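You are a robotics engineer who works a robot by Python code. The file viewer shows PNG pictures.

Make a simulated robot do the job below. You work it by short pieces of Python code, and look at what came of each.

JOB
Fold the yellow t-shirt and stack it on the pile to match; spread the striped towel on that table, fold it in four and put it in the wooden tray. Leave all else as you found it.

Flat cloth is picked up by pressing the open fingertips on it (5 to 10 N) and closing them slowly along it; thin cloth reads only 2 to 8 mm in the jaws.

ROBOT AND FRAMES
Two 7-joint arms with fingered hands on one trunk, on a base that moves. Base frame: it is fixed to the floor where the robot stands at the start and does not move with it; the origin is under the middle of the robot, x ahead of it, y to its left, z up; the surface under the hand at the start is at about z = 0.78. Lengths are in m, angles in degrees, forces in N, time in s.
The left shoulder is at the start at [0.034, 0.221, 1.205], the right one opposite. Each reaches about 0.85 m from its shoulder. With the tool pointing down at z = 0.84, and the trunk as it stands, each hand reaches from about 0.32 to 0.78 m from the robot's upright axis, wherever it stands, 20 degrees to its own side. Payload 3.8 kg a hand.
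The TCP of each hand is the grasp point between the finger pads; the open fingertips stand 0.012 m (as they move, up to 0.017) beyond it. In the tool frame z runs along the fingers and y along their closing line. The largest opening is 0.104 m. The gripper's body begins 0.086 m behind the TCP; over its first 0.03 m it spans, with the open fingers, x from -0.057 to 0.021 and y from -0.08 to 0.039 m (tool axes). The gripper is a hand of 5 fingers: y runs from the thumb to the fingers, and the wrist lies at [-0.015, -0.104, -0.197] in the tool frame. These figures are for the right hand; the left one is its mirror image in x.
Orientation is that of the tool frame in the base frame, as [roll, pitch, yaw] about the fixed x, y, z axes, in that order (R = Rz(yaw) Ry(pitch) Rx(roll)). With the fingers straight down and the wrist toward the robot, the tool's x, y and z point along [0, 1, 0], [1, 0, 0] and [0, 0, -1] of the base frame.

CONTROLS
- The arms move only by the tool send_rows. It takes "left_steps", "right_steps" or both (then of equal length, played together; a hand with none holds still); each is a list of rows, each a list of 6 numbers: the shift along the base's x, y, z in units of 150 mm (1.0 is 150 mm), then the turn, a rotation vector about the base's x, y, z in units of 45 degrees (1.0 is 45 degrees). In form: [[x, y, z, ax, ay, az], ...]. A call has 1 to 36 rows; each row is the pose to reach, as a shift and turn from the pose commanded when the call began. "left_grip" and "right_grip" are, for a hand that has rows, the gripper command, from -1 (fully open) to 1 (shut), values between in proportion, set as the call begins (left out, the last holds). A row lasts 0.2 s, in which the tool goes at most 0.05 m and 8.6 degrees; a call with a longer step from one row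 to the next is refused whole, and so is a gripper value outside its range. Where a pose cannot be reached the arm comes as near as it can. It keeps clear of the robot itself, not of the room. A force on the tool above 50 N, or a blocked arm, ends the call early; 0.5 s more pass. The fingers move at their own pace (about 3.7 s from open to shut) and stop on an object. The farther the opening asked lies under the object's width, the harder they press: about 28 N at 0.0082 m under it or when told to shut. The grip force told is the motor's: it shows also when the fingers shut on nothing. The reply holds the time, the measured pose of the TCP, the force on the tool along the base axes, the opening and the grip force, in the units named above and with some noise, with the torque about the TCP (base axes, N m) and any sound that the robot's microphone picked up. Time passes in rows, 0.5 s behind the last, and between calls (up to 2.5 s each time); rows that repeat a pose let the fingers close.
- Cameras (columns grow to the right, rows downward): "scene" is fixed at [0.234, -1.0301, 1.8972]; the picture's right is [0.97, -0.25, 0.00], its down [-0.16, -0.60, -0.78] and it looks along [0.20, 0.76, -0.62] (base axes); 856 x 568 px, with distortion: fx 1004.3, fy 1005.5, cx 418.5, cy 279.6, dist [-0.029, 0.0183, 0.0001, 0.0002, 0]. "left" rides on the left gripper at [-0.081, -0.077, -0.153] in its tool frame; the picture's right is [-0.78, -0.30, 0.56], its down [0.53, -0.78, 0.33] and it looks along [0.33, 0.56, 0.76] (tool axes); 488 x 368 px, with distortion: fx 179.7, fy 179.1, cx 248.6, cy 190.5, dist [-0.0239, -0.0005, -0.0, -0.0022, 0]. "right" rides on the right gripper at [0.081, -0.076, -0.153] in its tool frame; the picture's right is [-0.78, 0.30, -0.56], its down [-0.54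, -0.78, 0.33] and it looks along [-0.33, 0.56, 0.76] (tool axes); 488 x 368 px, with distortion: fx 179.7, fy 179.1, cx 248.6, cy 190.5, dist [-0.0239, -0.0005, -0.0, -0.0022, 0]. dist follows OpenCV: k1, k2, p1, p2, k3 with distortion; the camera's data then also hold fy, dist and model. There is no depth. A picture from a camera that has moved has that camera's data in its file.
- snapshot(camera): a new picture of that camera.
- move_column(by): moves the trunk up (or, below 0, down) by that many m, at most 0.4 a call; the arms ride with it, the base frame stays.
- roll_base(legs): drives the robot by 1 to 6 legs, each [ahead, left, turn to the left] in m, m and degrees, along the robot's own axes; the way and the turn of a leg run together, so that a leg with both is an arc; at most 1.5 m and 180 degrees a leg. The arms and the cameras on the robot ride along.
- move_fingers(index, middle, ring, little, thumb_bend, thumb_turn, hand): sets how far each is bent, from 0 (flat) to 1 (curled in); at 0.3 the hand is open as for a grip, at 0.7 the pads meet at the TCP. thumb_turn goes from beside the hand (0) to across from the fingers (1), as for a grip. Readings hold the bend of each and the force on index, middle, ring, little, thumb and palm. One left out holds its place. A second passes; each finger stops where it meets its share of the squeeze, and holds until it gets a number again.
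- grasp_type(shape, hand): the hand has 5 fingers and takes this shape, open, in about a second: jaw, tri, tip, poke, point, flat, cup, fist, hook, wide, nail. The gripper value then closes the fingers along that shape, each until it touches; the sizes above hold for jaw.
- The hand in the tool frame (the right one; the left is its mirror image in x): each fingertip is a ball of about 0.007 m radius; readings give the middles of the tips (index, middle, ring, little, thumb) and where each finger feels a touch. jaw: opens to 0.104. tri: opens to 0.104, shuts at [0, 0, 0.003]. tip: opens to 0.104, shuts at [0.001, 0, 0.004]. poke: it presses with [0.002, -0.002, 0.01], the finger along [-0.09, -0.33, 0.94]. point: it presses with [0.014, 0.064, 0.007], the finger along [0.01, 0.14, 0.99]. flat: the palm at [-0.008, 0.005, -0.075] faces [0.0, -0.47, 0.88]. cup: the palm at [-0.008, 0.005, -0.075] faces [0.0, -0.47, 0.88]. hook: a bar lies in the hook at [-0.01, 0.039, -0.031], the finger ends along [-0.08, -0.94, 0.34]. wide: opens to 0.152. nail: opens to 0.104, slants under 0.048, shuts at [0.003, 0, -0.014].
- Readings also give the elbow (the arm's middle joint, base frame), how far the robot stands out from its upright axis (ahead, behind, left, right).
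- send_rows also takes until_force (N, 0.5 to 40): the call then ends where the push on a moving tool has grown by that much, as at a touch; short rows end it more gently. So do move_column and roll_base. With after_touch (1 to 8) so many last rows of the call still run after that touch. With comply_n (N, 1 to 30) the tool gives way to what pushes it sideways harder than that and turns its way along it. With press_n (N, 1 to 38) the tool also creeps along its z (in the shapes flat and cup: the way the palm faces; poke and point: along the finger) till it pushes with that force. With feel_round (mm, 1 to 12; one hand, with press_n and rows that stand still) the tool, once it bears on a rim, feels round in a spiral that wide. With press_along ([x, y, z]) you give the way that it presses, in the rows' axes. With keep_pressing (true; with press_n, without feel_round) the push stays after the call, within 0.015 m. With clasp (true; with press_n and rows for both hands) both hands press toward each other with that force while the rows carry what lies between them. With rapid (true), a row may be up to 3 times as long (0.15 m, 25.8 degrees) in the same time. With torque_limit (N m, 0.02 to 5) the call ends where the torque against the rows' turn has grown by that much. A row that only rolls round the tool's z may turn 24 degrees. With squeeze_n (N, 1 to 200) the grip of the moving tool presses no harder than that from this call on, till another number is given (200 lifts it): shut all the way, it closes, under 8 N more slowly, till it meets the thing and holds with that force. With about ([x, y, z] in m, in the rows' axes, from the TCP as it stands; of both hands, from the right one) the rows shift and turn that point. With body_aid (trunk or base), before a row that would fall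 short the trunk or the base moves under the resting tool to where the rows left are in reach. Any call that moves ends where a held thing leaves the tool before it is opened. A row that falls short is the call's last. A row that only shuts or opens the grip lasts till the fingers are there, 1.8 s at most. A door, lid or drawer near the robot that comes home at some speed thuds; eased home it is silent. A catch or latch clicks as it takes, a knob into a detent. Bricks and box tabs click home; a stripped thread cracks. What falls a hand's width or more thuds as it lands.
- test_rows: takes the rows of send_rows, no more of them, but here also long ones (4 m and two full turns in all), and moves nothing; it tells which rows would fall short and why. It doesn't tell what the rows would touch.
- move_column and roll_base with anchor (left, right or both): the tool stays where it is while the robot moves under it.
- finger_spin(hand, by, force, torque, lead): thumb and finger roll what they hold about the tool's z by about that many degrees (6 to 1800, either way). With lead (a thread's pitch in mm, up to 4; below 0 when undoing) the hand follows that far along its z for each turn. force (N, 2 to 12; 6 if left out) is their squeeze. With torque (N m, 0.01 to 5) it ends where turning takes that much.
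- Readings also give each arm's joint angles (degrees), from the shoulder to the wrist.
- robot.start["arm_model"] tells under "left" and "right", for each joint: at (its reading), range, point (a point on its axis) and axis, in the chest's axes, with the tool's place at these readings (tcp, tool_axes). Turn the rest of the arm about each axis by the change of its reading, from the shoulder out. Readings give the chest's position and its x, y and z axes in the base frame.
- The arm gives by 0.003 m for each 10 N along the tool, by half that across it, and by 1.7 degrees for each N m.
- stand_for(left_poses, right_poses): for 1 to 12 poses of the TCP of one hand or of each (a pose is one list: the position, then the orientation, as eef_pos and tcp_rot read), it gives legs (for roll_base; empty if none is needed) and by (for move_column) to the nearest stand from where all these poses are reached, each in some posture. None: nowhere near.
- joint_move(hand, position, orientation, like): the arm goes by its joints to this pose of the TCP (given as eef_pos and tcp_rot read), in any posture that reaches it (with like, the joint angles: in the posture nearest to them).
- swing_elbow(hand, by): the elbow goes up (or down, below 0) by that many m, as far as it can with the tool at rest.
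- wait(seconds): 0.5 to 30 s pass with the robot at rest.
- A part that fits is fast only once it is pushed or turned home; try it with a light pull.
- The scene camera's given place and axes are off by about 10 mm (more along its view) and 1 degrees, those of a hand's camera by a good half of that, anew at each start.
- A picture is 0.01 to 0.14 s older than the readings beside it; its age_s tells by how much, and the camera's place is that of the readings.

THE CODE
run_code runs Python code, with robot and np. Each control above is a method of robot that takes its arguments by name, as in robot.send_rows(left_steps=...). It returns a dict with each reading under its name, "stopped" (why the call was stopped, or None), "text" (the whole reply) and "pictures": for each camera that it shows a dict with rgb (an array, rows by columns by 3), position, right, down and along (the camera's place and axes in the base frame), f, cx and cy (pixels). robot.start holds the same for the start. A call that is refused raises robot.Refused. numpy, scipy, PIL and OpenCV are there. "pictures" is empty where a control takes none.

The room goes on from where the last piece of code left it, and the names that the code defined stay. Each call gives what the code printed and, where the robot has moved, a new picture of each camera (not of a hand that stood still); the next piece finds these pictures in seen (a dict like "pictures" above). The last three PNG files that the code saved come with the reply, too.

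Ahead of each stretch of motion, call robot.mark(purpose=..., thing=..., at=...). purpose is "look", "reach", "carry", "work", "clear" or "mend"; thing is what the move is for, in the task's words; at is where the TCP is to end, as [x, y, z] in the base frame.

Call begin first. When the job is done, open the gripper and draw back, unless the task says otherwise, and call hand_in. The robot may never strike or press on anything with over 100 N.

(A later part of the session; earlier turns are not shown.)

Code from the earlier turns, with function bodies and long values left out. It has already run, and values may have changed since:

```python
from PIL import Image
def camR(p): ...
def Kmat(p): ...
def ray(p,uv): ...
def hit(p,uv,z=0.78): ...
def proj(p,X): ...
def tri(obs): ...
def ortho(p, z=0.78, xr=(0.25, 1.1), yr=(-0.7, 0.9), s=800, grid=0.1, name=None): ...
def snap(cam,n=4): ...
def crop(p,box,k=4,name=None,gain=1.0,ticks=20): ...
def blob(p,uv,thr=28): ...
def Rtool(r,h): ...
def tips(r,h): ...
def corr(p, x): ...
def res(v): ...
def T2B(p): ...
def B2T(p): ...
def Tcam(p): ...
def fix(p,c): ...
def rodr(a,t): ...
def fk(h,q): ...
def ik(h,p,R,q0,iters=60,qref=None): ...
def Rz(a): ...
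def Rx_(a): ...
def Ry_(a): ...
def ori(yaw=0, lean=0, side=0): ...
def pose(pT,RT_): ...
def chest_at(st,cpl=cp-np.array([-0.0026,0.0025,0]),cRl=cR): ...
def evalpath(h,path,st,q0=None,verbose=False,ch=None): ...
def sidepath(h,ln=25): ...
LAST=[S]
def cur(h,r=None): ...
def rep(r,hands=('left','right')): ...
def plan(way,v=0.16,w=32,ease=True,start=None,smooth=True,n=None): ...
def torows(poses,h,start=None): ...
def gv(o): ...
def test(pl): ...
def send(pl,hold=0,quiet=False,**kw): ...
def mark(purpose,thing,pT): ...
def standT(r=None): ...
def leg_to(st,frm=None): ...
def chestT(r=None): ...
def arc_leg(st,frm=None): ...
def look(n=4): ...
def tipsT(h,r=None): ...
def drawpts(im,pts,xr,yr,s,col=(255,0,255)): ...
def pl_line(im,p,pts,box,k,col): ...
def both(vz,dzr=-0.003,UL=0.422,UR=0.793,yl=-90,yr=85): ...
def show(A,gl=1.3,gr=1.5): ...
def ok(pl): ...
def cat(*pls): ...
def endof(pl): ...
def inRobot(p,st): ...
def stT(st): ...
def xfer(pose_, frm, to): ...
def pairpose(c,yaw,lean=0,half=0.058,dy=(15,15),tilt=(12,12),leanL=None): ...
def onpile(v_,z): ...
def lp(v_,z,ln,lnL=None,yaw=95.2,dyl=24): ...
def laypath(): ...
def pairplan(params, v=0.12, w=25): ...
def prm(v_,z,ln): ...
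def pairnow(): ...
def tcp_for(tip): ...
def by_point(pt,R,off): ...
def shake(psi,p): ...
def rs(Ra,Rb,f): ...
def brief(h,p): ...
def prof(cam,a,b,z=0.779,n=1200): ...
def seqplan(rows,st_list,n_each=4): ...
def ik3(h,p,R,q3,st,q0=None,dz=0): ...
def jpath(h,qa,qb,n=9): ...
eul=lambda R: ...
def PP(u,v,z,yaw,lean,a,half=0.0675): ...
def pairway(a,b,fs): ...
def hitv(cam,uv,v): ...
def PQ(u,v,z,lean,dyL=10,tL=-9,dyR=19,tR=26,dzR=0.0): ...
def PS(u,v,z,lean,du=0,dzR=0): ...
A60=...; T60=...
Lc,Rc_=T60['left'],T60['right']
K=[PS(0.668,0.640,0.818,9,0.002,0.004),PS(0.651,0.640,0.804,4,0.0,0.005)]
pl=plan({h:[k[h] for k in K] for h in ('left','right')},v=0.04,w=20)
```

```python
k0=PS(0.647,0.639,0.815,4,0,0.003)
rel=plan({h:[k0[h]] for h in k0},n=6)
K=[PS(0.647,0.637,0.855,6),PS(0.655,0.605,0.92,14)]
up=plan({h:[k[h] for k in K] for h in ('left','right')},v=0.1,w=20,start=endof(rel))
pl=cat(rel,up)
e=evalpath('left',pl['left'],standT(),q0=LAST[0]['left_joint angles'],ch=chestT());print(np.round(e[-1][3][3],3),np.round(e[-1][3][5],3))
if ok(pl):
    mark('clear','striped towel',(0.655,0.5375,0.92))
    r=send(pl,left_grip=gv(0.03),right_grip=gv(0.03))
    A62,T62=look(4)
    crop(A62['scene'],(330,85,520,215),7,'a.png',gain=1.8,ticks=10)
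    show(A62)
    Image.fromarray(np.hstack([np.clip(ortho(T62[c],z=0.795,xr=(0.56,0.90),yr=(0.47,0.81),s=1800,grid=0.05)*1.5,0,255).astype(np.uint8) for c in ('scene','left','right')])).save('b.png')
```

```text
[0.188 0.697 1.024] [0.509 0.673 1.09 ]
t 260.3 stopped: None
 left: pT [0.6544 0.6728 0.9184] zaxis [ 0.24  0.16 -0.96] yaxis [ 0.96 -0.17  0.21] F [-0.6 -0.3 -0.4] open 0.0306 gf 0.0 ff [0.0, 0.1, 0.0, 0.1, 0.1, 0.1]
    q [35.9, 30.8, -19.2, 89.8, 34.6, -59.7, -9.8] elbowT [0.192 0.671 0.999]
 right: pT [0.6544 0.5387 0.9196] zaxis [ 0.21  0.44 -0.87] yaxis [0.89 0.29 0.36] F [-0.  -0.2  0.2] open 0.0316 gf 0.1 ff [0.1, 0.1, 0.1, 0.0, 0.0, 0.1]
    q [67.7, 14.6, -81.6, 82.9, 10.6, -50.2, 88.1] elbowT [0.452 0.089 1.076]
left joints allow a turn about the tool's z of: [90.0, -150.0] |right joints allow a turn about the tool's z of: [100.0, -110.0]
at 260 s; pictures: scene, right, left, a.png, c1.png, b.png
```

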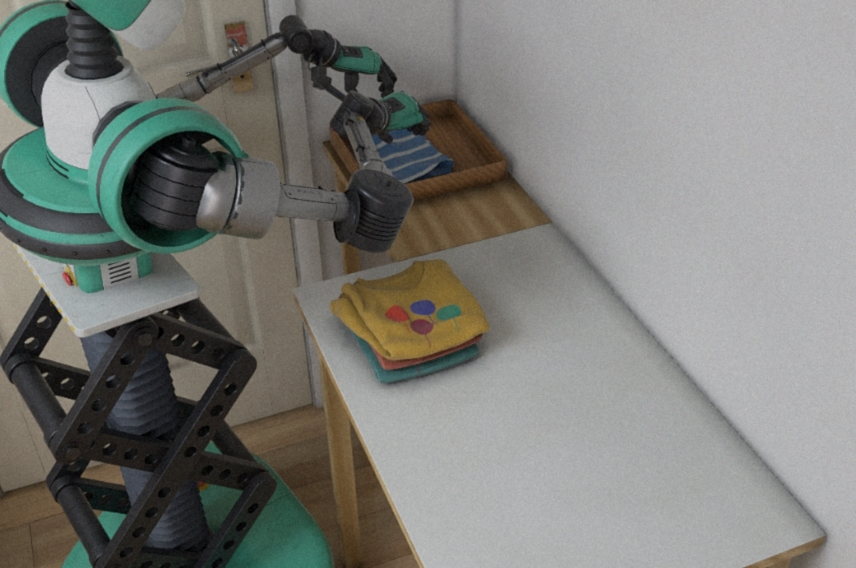

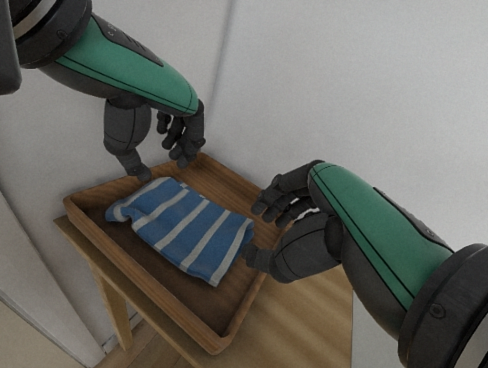

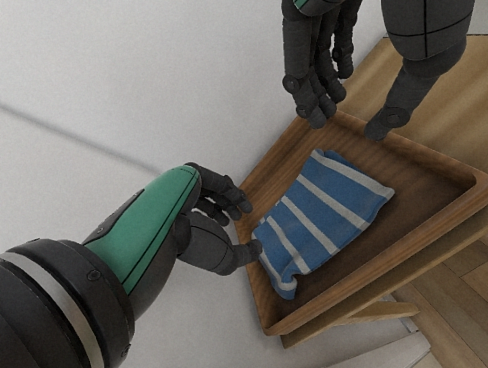

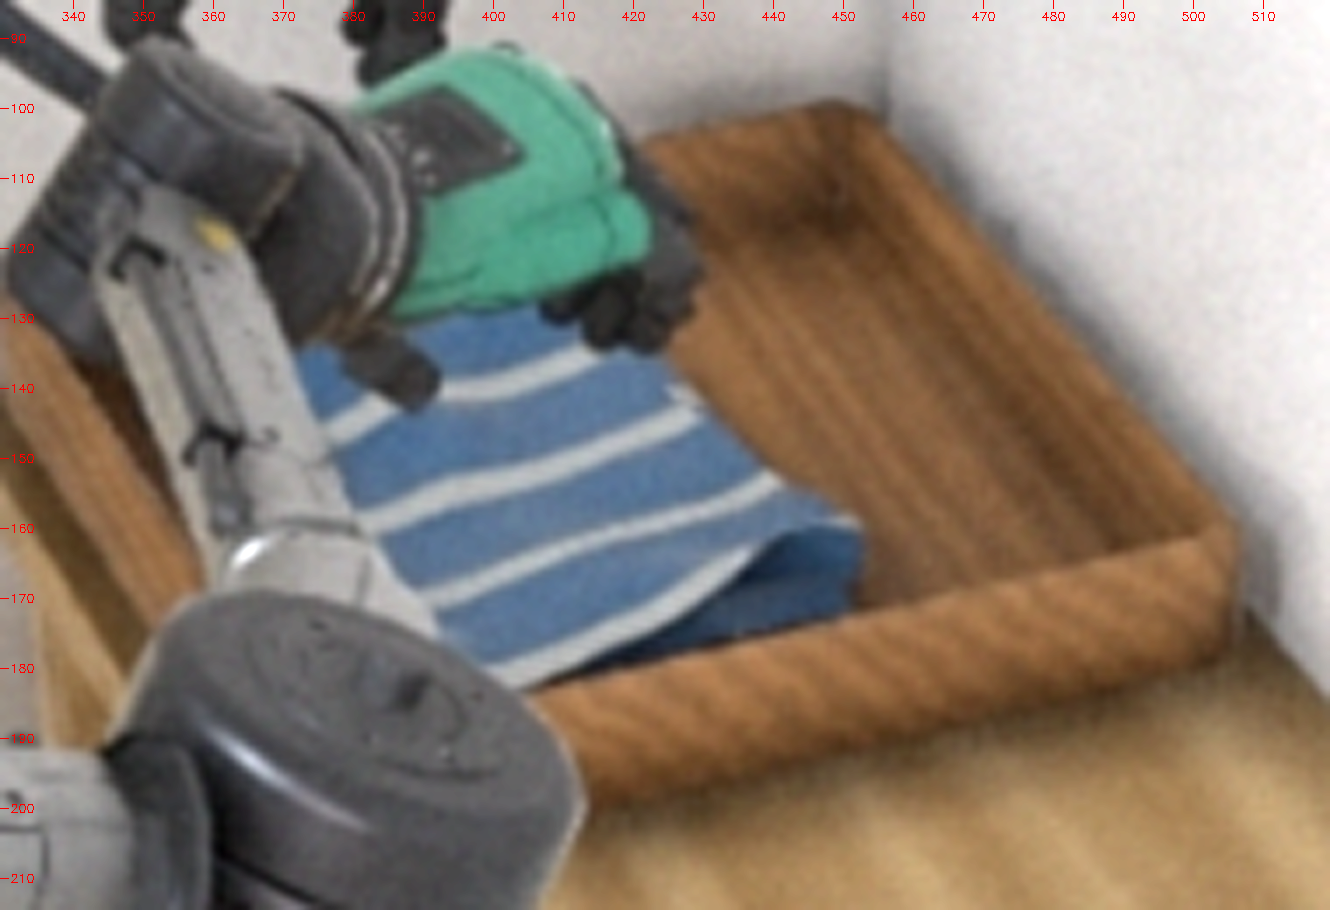

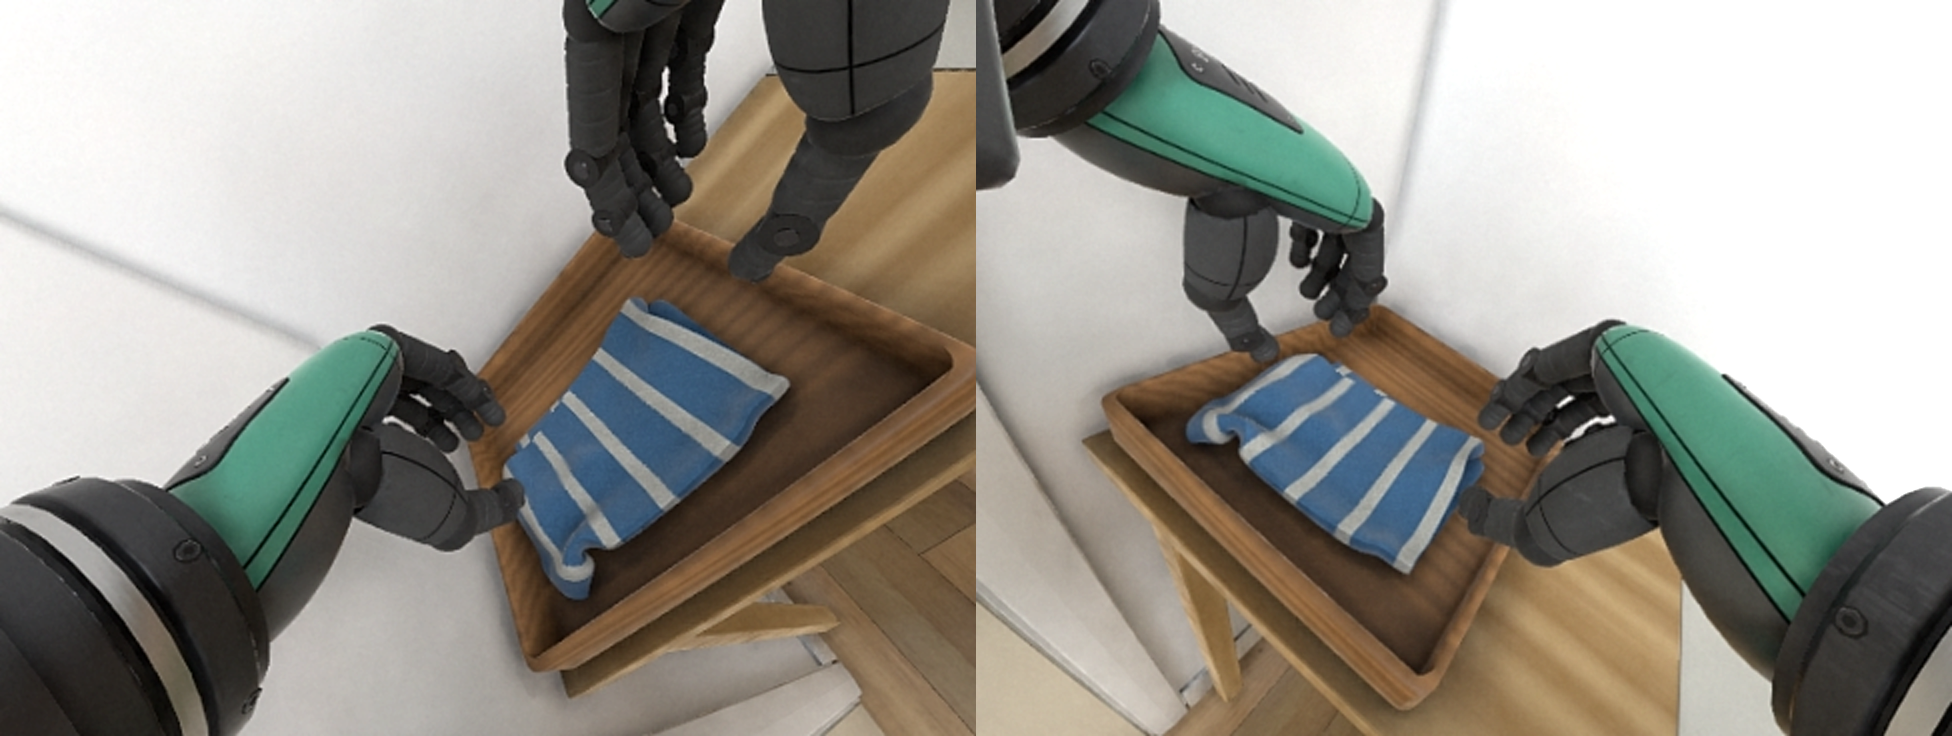

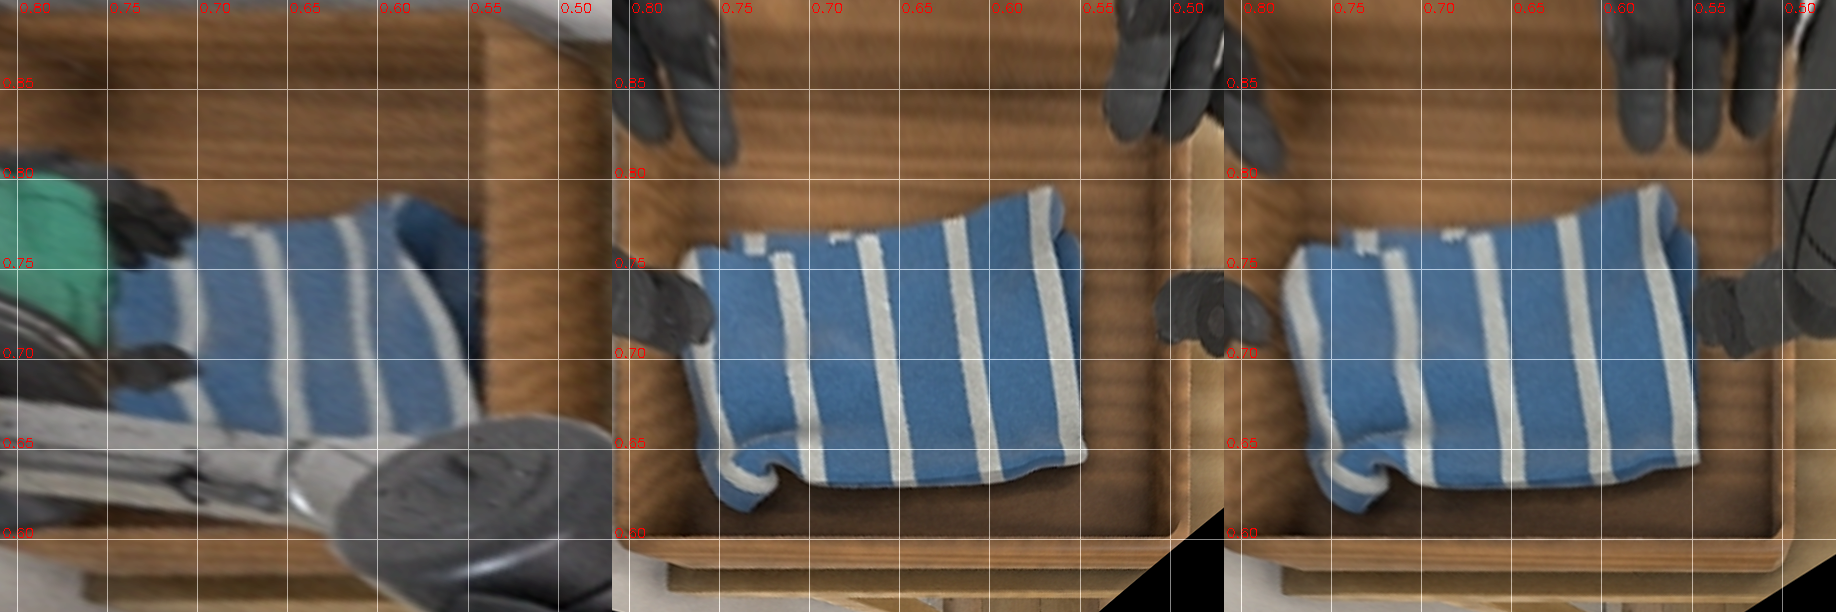

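```python
crop(A62['left'],(235,135,405,310),7,'a.png',gain=1.7,ticks=10)
crop(A62['right'],(95,160,270,300),7,'b.png',gain=1.9,ticks=10)
print(T62['left']['position'],T62['right']['position'])
```

```text
[0.5325 0.5787 1.0347] [0.5204 0.5256 1.053 ]
at 260 s; pictures: a.png, b.png
```

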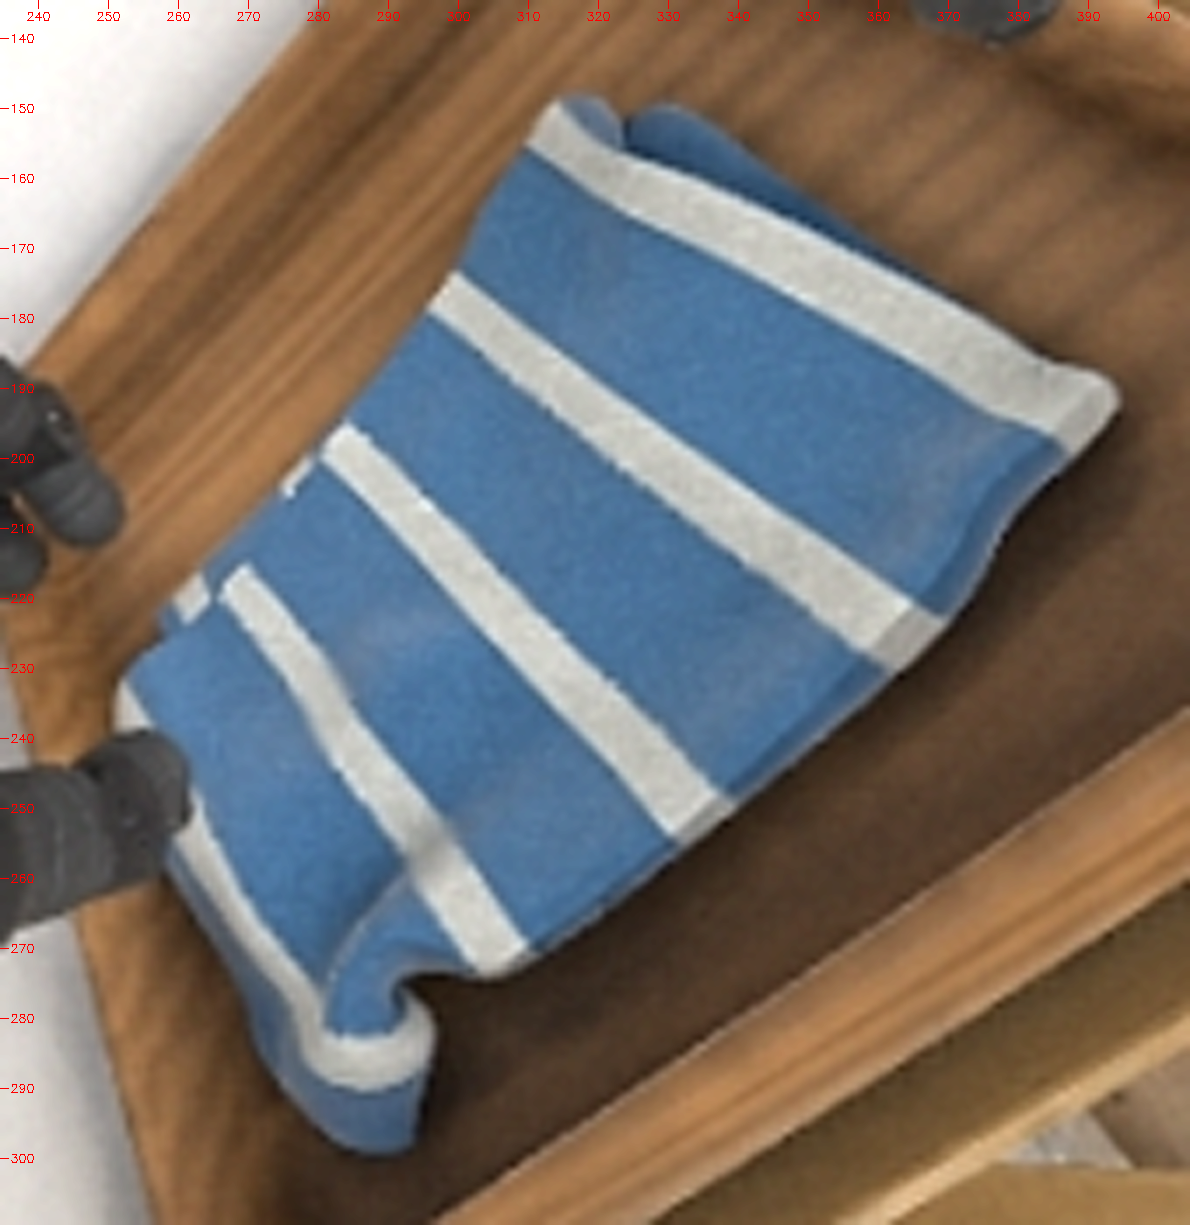

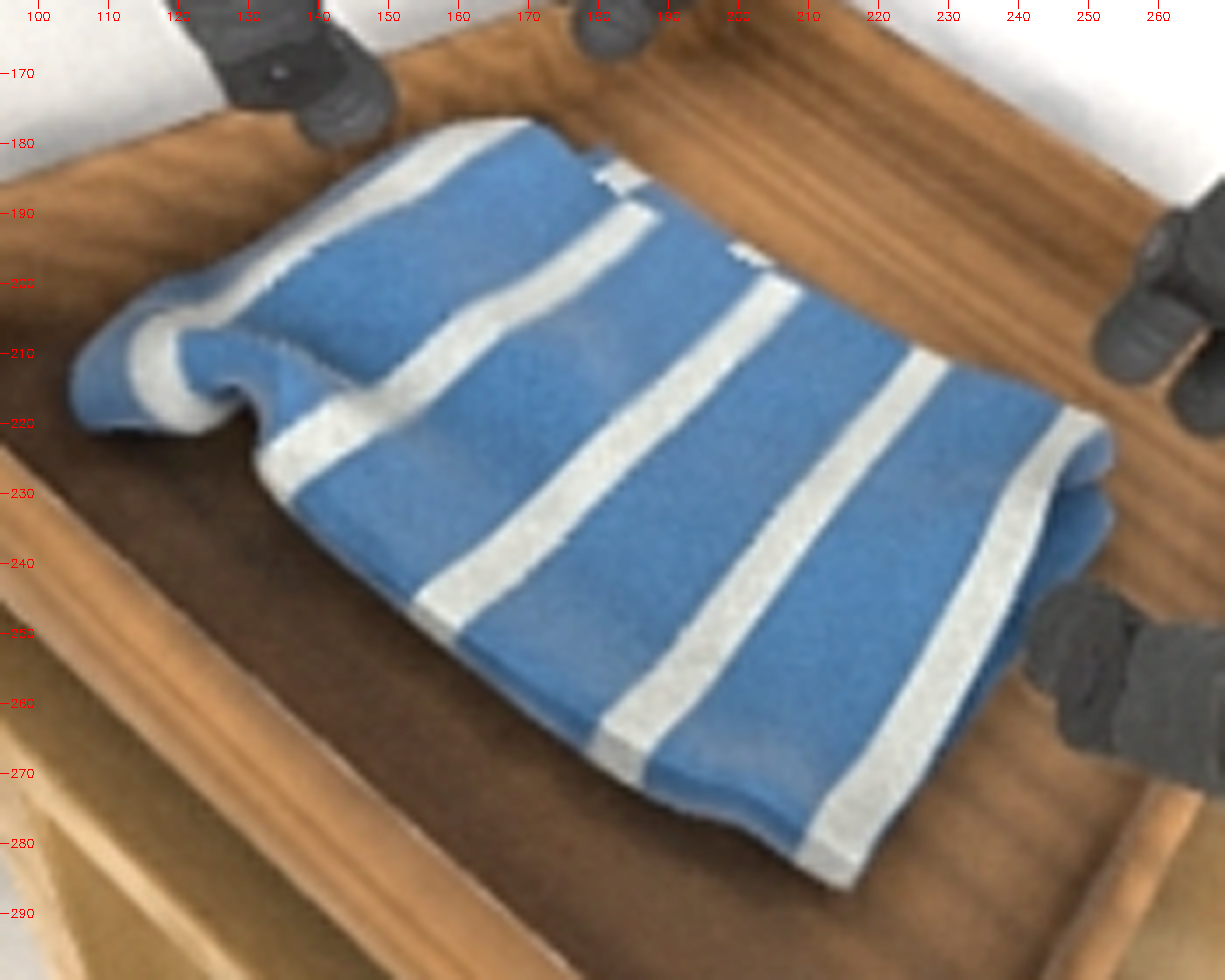

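```python
Lc,Rc_,S=T62['left'],T62['right'],T62['scene']
for n,a,b,c_ in [('S9 far',(253,232),(167,176.5),(399,121)),('S8 far',(267.5,217.5),(186.5,189),(415.5,133.5)),('low S far',(262,219.5),(183.5,184),(419,129.5)),('S7 far',(282.5,197),(206.5,199.5),(428.5,143)),('S6 far',(297.5,176),(227.5,210),(440,152.5)),('S5 far',(312,152),(249,218),(450,158.5)),('hump',(284,286),(118,207),None),('nearL tip',(290,299),(105,218),None),('S8 near',(305,273),(133,228),None),('S6 near',(366,227),(183,270),None),('S5 near',(392,194),(213,285),None)]:
    obs=[(Lc,a),(Rc_,b)]+([(S,c_)] if c_ else [])
    print(n,tri(obs))
```

```text
S9 far (array([0.7366, 0.7465, 0.8166]), array([0.0019, 0.0027, 0.0025]))
S8 far (array([0.7626, 0.7187, 0.7918]), array([0.0009, 0.0009, 0.0001]))
low S far (array([0.7771, 0.7386, 0.7856]), array([0.0025, 0.0014, 0.0022]))
S7 far (array([0.7723, 0.6698, 0.7919]), array([0.0013, 0.0009, 0.0008]))
S6 far (array([0.7788, 0.6205, 0.795 ]), array([0.0005, 0.0003, 0.0002]))
S5 far (array([0.7813, 0.5727, 0.8075]), array([0.0008, 0.0011, 0.0003]))
hump (array([0.6199, 0.7133, 0.8364]), array([0.0016, 0.0016]))
nearL tip (array([0.6162, 0.7399, 0.7954]), array([0.0005, 0.0005]))
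S8 near (array([0.6344, 0.7026, 0.7898]), array([0.0007, 0.0007]))
S6 near (array([0.6367, 0.5989, 0.7841]), array([0.0001, 0.0001]))
S5 near (array([0.6451, 0.5504, 0.7902]), array([0.0005, 0.0005]))
at 260 s; pictures: none, as the robot has not moved
```

```python
Rp=ori(2,2)
RRc=cur('right')[1];RRr=ori(35,20)
way={'left':[((0.67,0.66,0.905),rs(cur('left')[1],Rp,.3)),((0.705,0.605,0.85),rs(cur('left')[1],Rp,.9)),((0.712,0.595,0.809),Rp)],
     'right':[((0.625,0.43,0.96),rs(RRc,RRr,.25)),((0.555,0.15,1.0),rs(RRc,RRr,.8)),((0.53,0.03,1.0),RRr)]}
pl=plan(way,v=0.2,w=30)
print(len(pl['left']),brief('left',pl['left']),brief('right',pl['right']))
e=evalpath('right',pl['right'],standT(),q0=LAST[0]['right_joint angles'],ch=chestT());print([np.round(x[3][3],2).tolist() for x in e[::3]])
if ok(pl):
    mark('reach','striped towel',(0.712,0.595,0.802))
    r=send(pl,left_grip=gv(0.06))
    A63,T63=look(4)
    crop(A63['scene'],(320,85,520,215),7,'a.png',gain=1.8,ticks=10)
    im=np.clip(ortho(T63['left'],z=0.792,xr=(0.56,0.90),yr=(0.47,0.81),s=2200,grid=0.05)*1.5,0,255).astype(np.uint8)
    drawpts(im,tipsT('left'),(0.56,0.90),(0.47,0.81),2200);Image.fromarray(im).save('b.png');print(np.round(tipsT('left'),3))
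```

```text
16 maxerr 0.0000 minmargin 42.5 qend [ 52.  19. -43.  58.  35. -51.  12.] maxerr 0.0274 minmargin 2.0 qend [ 45. 129. -69. 141.  34.   3.  58.]
[[0.45, 0.08, 1.07], [0.43, -0.02, 1.07], [0.39, -0.12, 1.1], [0.31, -0.2, 1.18], [0.2, -0.21, 1.28], [0.16, -0.19, 1.33]]
NOT OK: right hand would fall short: row 12, 13 (row 12: joint 4 at its end (1 is at the shoulder); short by 0.013 m and 1.0 degrees; another posture of the arm reaches the last pose; with body_aid the robot looks for a place from which the rows are in reach)
left fingertips at the last pose, as now bent (base frame): [[0.652, 0.68, 0.805], [0.649, 0.697, 0.805], [0.646, 0.713, 0.809], [0.646, 0.727, 0.821], [0.607, 0.678, 0.805]]
right fingertips at the last pose, as now bent (base frame): [[0.534, 0.117, 1.004], [0.545, 0.105, 1.004], [0.556, 0.091, 1.008], [0.565, 0.079, 1.02], [0.507, 0.084, 0.99]]
at 260 s; pictures: scene
```

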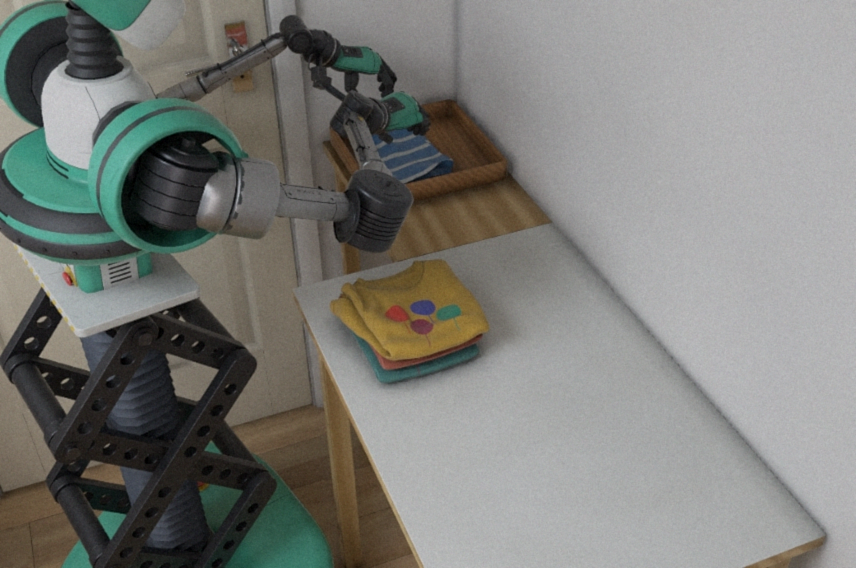

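```python
RRr=ori(30,15)
way={'left':[((0.67,0.66,0.905),rs(cur('left')[1],Rp,.3)),((0.705,0.605,0.85),rs(cur('left')[1],Rp,.9)),((0.712,0.595,0.809),Rp)],
     'right':[((0.665,0.44,0.935),rs(RRc,RRr,.25)),((0.70,0.22,0.94),rs(RRc,RRr,.8)),((0.71,0.13,0.935),RRr)]}
pl=plan(way,v=0.19,w=30)
print(len(pl['left']),brief('left',pl['left']),brief('right',pl['right']))
e=evalpath('right',pl['right'],standT(),q0=LAST[0]['right_joint angles'],ch=chestT());print([np.round(x[3][3],2).tolist() for x in e[::3]])
if ok(pl):
    mark('reach','striped towel',(0.712,0.595,0.802))
    r=send(pl,left_grip=gv(0.06))
    A63,T63=look(4)
    crop(A63['scene'],(320,85,520,215),7,'a.png',gain=1.8,ticks=10)
    im=np.clip(ortho(T63['left'],z=0.792,xr=(0.56,0.90),yr=(0.47,0.81),s=2200,grid=0.05)*1.5,0,255).astype(np.uint8)
    drawpts(im,tipsT('left'),(0.56,0.90),(0.47,0.81),2200);Image.fromarray(im).save('b.png');print(np.round(tipsT('left'),3))
```

```text
13 maxerr 0.0000 minmargin 41.6 qend [ 52.  19. -41.  58.  33. -51.  11.] maxerr 0.0000 minmargin 33.9 qend [ 55.  75. -63. 108.  53. -34.  31.]
[[0.45, 0.08, 1.07], [0.44, -0.01, 1.07], [0.41, -0.09, 1.09], [0.37, -0.15, 1.13], [0.34, -0.18, 1.15]]
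t 263.4 stopped: None
 left: pT [0.712 0.595 0.809] zaxis [ 0.03  0.   -1.  ] yaxis [1.   0.04 0.03] F [-0.5 -0.3 -0.1] open 0.0594 gf 0.0 ff [0.0, 0.0, 0.0, 0.1, 0.0, 0.1]
    q [46.8, 11.7, -25.9, 58.0, 23.6, -54.9, 2.9] elbowT [0.271 0.594 1.007]
 right: pT [0.7099 0.1298 0.9351] zaxis [ 0.22  0.13 -0.97] yaxis [0.83 0.48 0.26] F [-0.  -0.1  0.3] open 0.0314 gf 0.1 ff [0.0, 0.1, 0.1, 0.0, 0.0, 0.0]
    q [77.1, 76.3, -87.8, 108.6, 52.1, -29.5, 37.1] elbowT [ 0.35  -0.177  1.176]
left joints allow a turn about the tool's z of: [40.0, -70.0] |right joints allow a turn about the tool's z of: [150.0, 0.0]
[[0.749 0.59  0.806]
 [0.748 0.608 0.806]
 [0.748 0.624 0.81 ]
 [0.75  0.64  0.823]
 [0.674 0.593 0.804]]
at 263 s; pictures: scene, right, left, a.png, b.png
```

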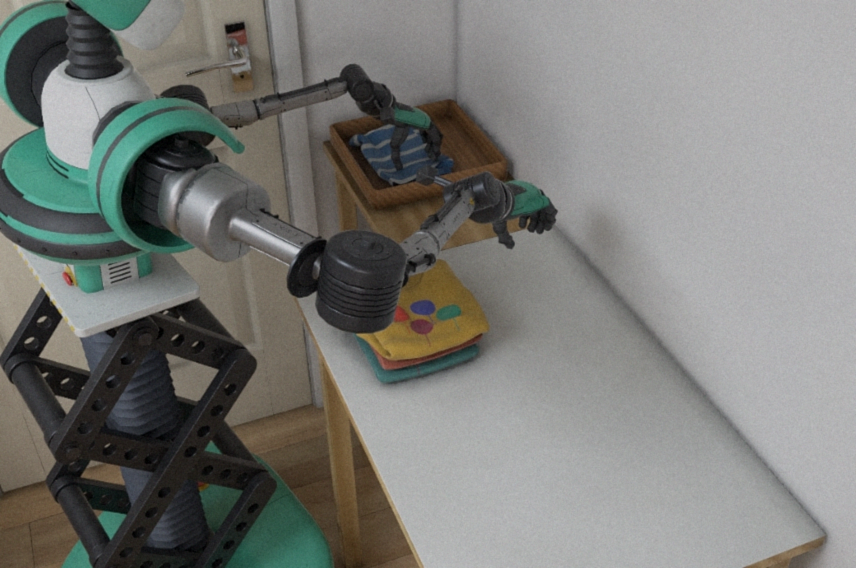

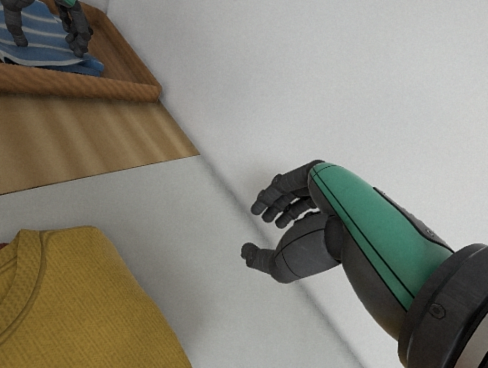

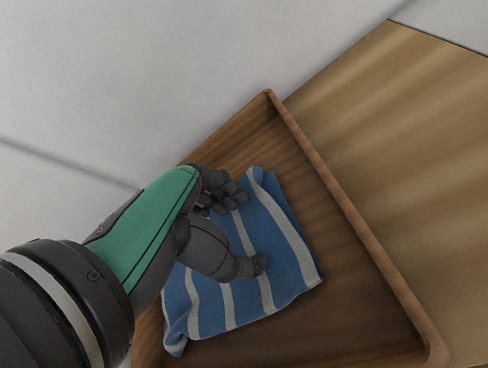

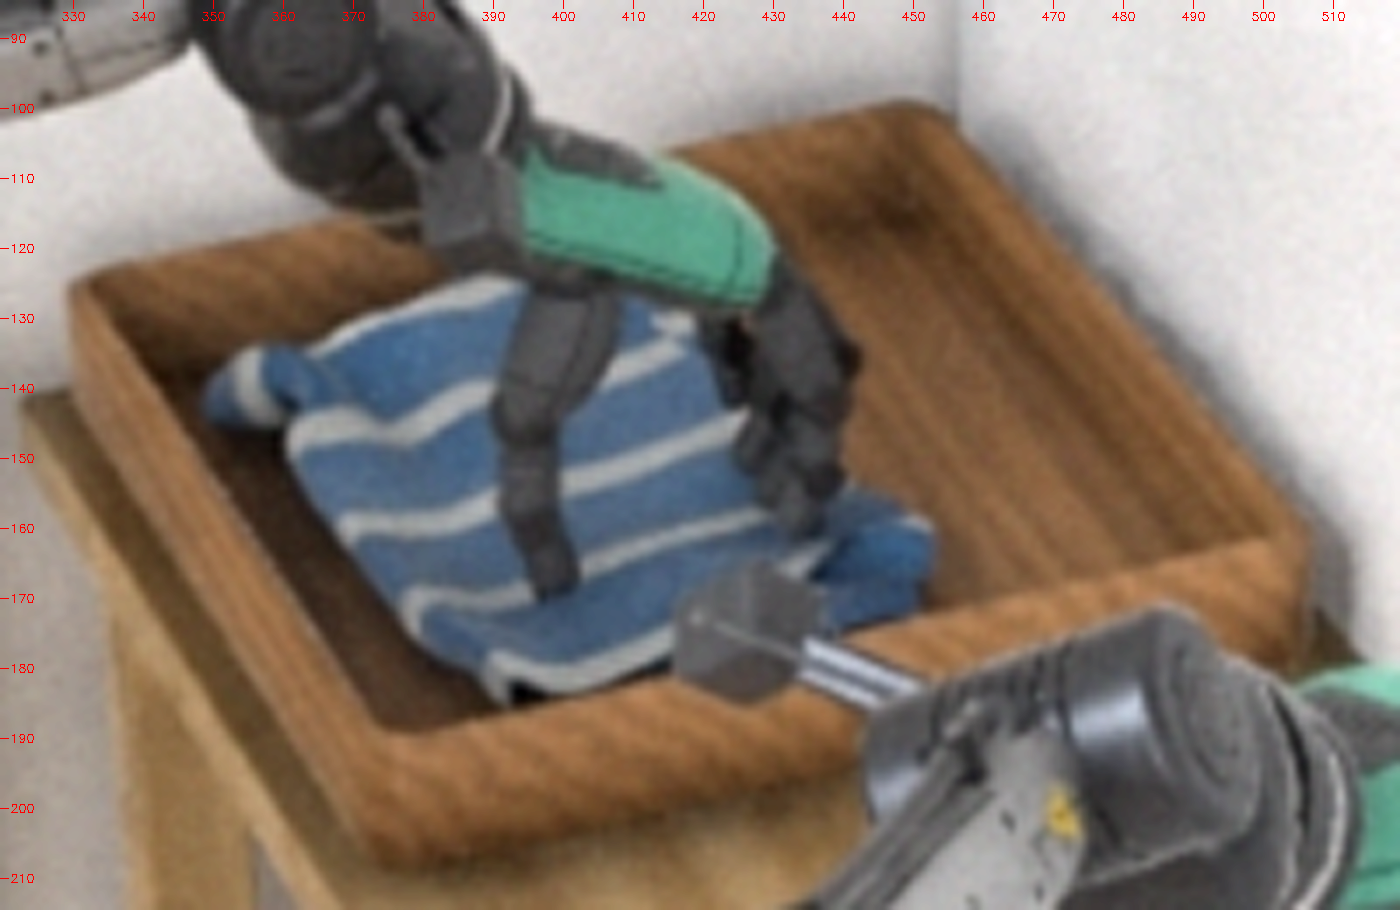

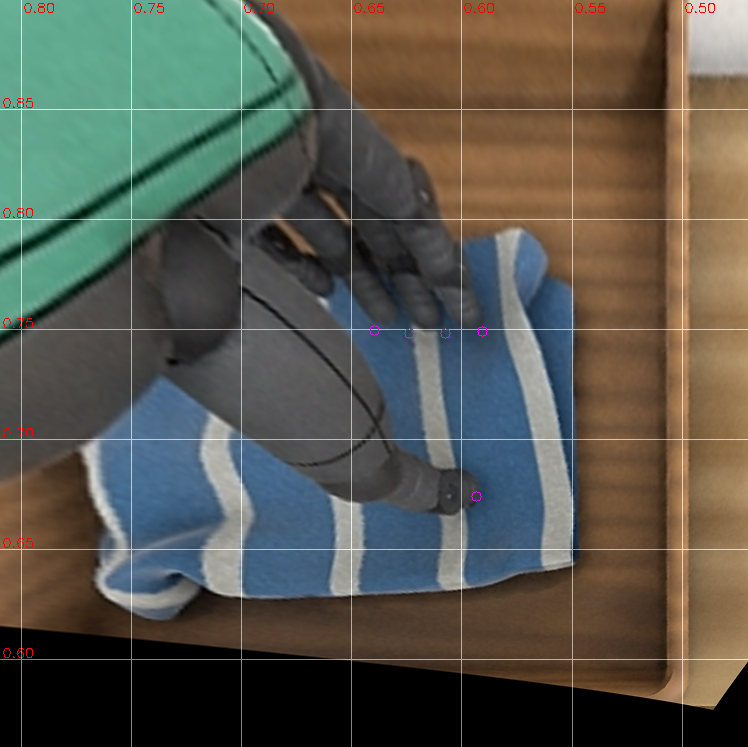

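```python
print(hitv(T63['scene'],(356,134),0.727),hitv(T63['scene'],(388,123.5),0.748))
p0=np.array([0.712,0.595,0.804])
seq={'left':[(p0,Rp)]*4+[(p0+np.array([0.006,-0.027,0])*f,Rz(-2*f)@Rp) for f in (0.08,0.22,0.4,0.58,0.76,0.92,1.0)]}
mark('work','striped towel',(0.718,0.568,0.80))
r=send(seq,press_n=4,press_along=[0,0,-1])
A64,T64=look(4)
crop(A64['scene'],(320,85,520,215),7,'a.png',gain=1.8,ticks=10)
im=np.clip(ortho(T64['left'],z=0.792,xr=(0.56,0.90),yr=(0.47,0.81),s=2200,grid=0.05)*1.5,0,255).astype(np.uint8)
drawpts(im,tipsT('left'),(0.56,0.90),(0.47,0.81),2200);Image.fromarray(im).save('b.png');print(np.round(tipsT('left'),3))
```

```text
[0.6313 0.727  0.8169] [0.711  0.748  0.8128]
t 266.1 stopped: None
 left: pT [0.7178 0.5687 0.8013] zaxis [ 0.03 -0.   -1.  ] yaxis [ 1.   -0.    0.03] F [-0.6  1.1  3. ] open 0.0488 gf 0.7 ff [0.0, 0.0, 0.0, 0.0, 0.0, 0.0]
    q [47.6, 9.1, -27.2, 55.3, 23.3, -53.5, 1.9] elbowT [0.278 0.581 1.009]
left joints allow a turn about the tool's z of: [40.0, -70.0]
[[0.748 0.562 0.798]
 [0.749 0.58  0.798]
 [0.743 0.597 0.802]
 [0.745 0.611 0.814]
 [0.684 0.571 0.797]]
at 266 s; pictures: scene, left, a.png, b.png
```

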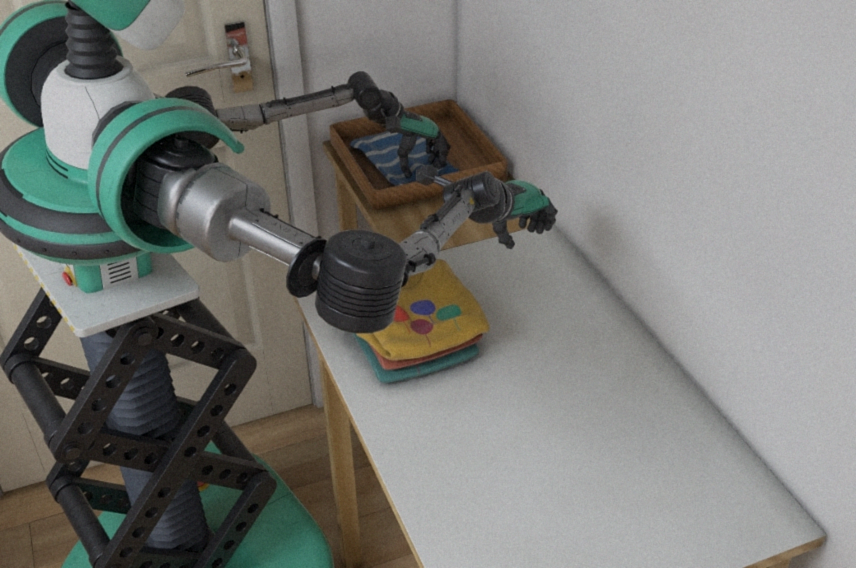

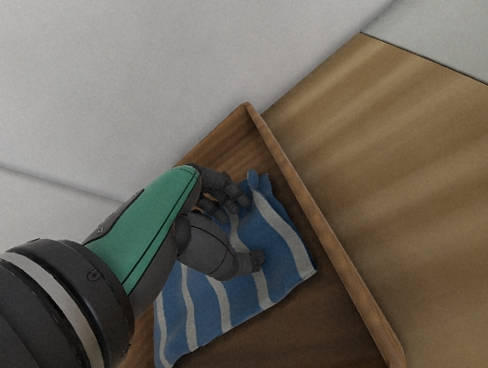

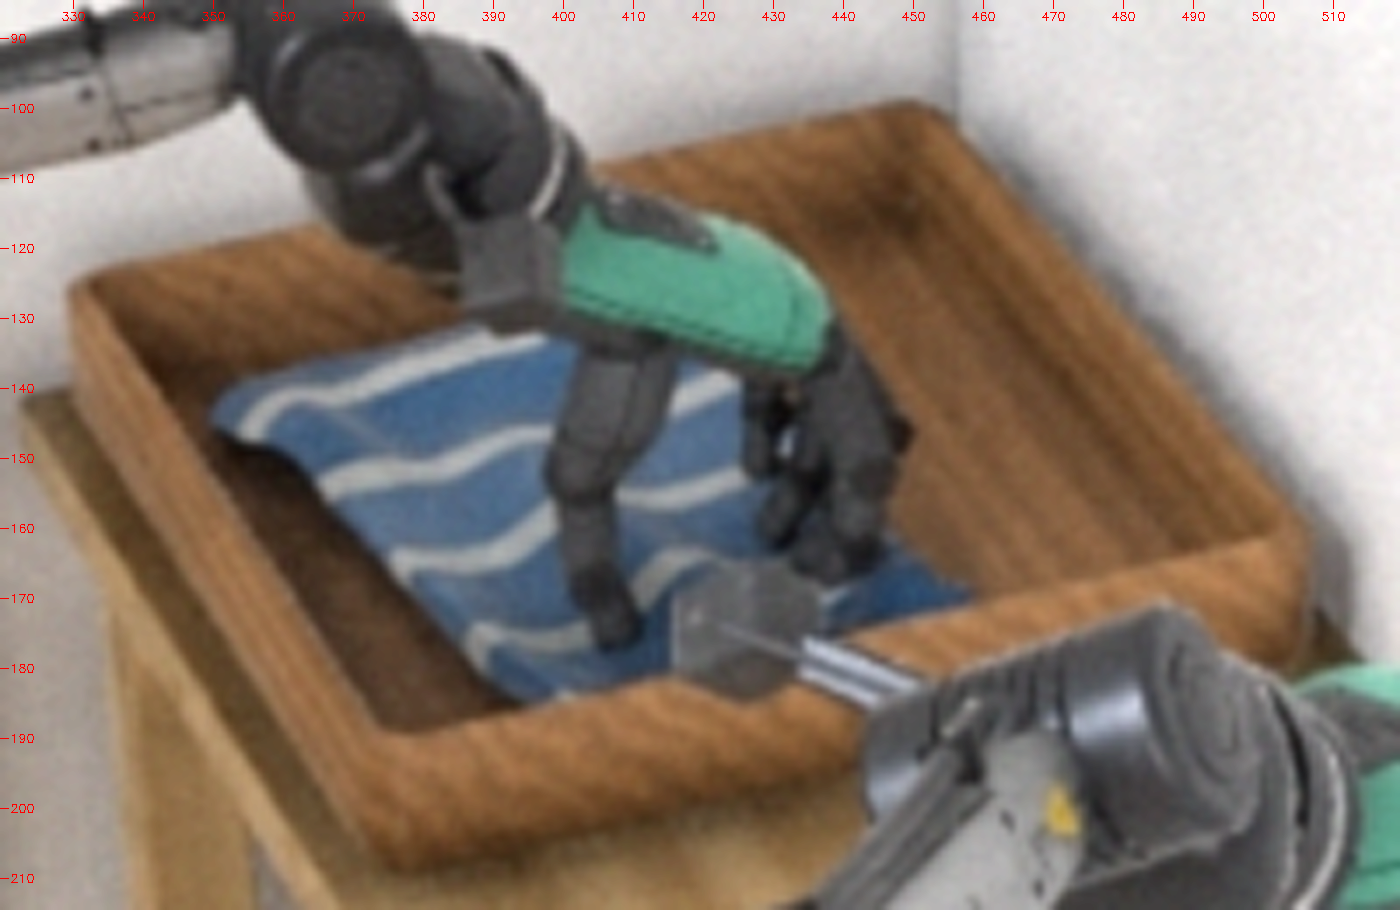

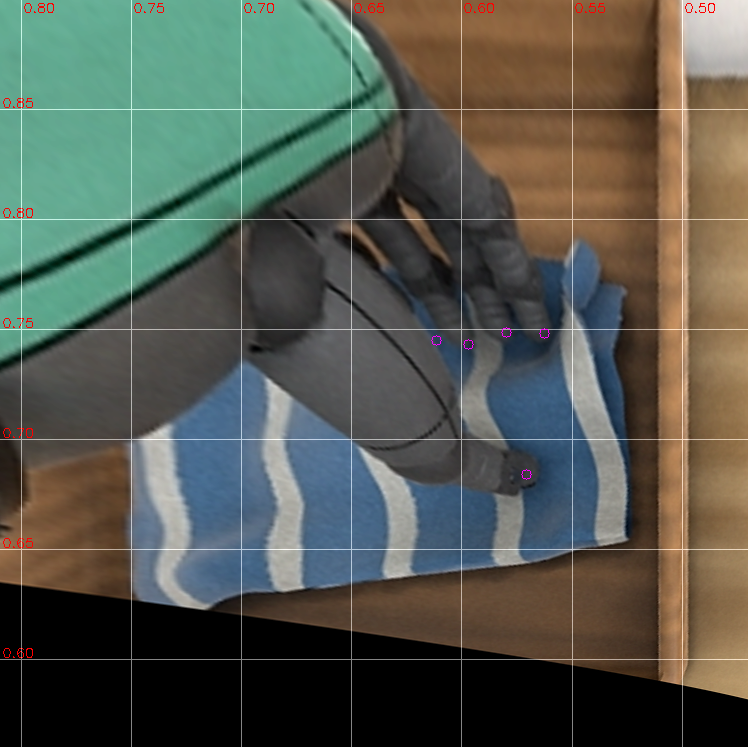

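```python
p0,R0c=cur('left')
a_={'left':[(p0+[0,0,0.0005],R0c),(p0+[0,0,0.001],R0c),(p0+[0,0,0.003],R0c)]}
b_=plan({'left':[((0.716,0.569,0.85),R0c),((0.66,0.575,1.0),ori(0,15))]},v=0.14,start=endof(a_))
pl=cat(a_,b_)
e=evalpath('left',pl['left'],standT(),q0=LAST[0]['left_joint angles'],ch=chestT());print(np.round(e[-1][3][3],3),np.round(e[-1][3][5],3))
if ok(pl):
    mark('clear','striped towel',(0.66,0.575,1.0))
    r=send(pl,left_grip=gv(0.07))
    A65,T65=look(4)
    crop(A65['scene'],(320,85,520,215),7,'a.png',gain=1.8,ticks=10)
    im=np.clip(ortho(T65['left'],z=0.792,xr=(0.56,0.90),yr=(0.47,0.81),s=2200,grid=0.05)*1.5,0,255).astype(np.uint8);Image.fromarray(im).save('b.png')
    show(A65)
```

```text
[0.219 0.703 1.055] [0.508 0.59  1.164]
t 269.8 stopped: None
 left: pT [0.66   0.574  0.9979] zaxis [ 0.26 -0.   -0.97] yaxis [0.97 0.   0.26] F [-0.4  0.2 -0.4] open 0.0716 gf 0.1 ff [0.0, 0.0, 0.1, 0.0, 0.0, 0.0]
    q [40.2, 22.5, -20.9, 100.6, 25.6, -73.0, 12.1] elbowT [0.226 0.639 0.997]
left joints allow a turn about the tool's z of: [120.0, -130.0]
at 270 s; pictures: scene, left, a.png, b.png, c1.png
```

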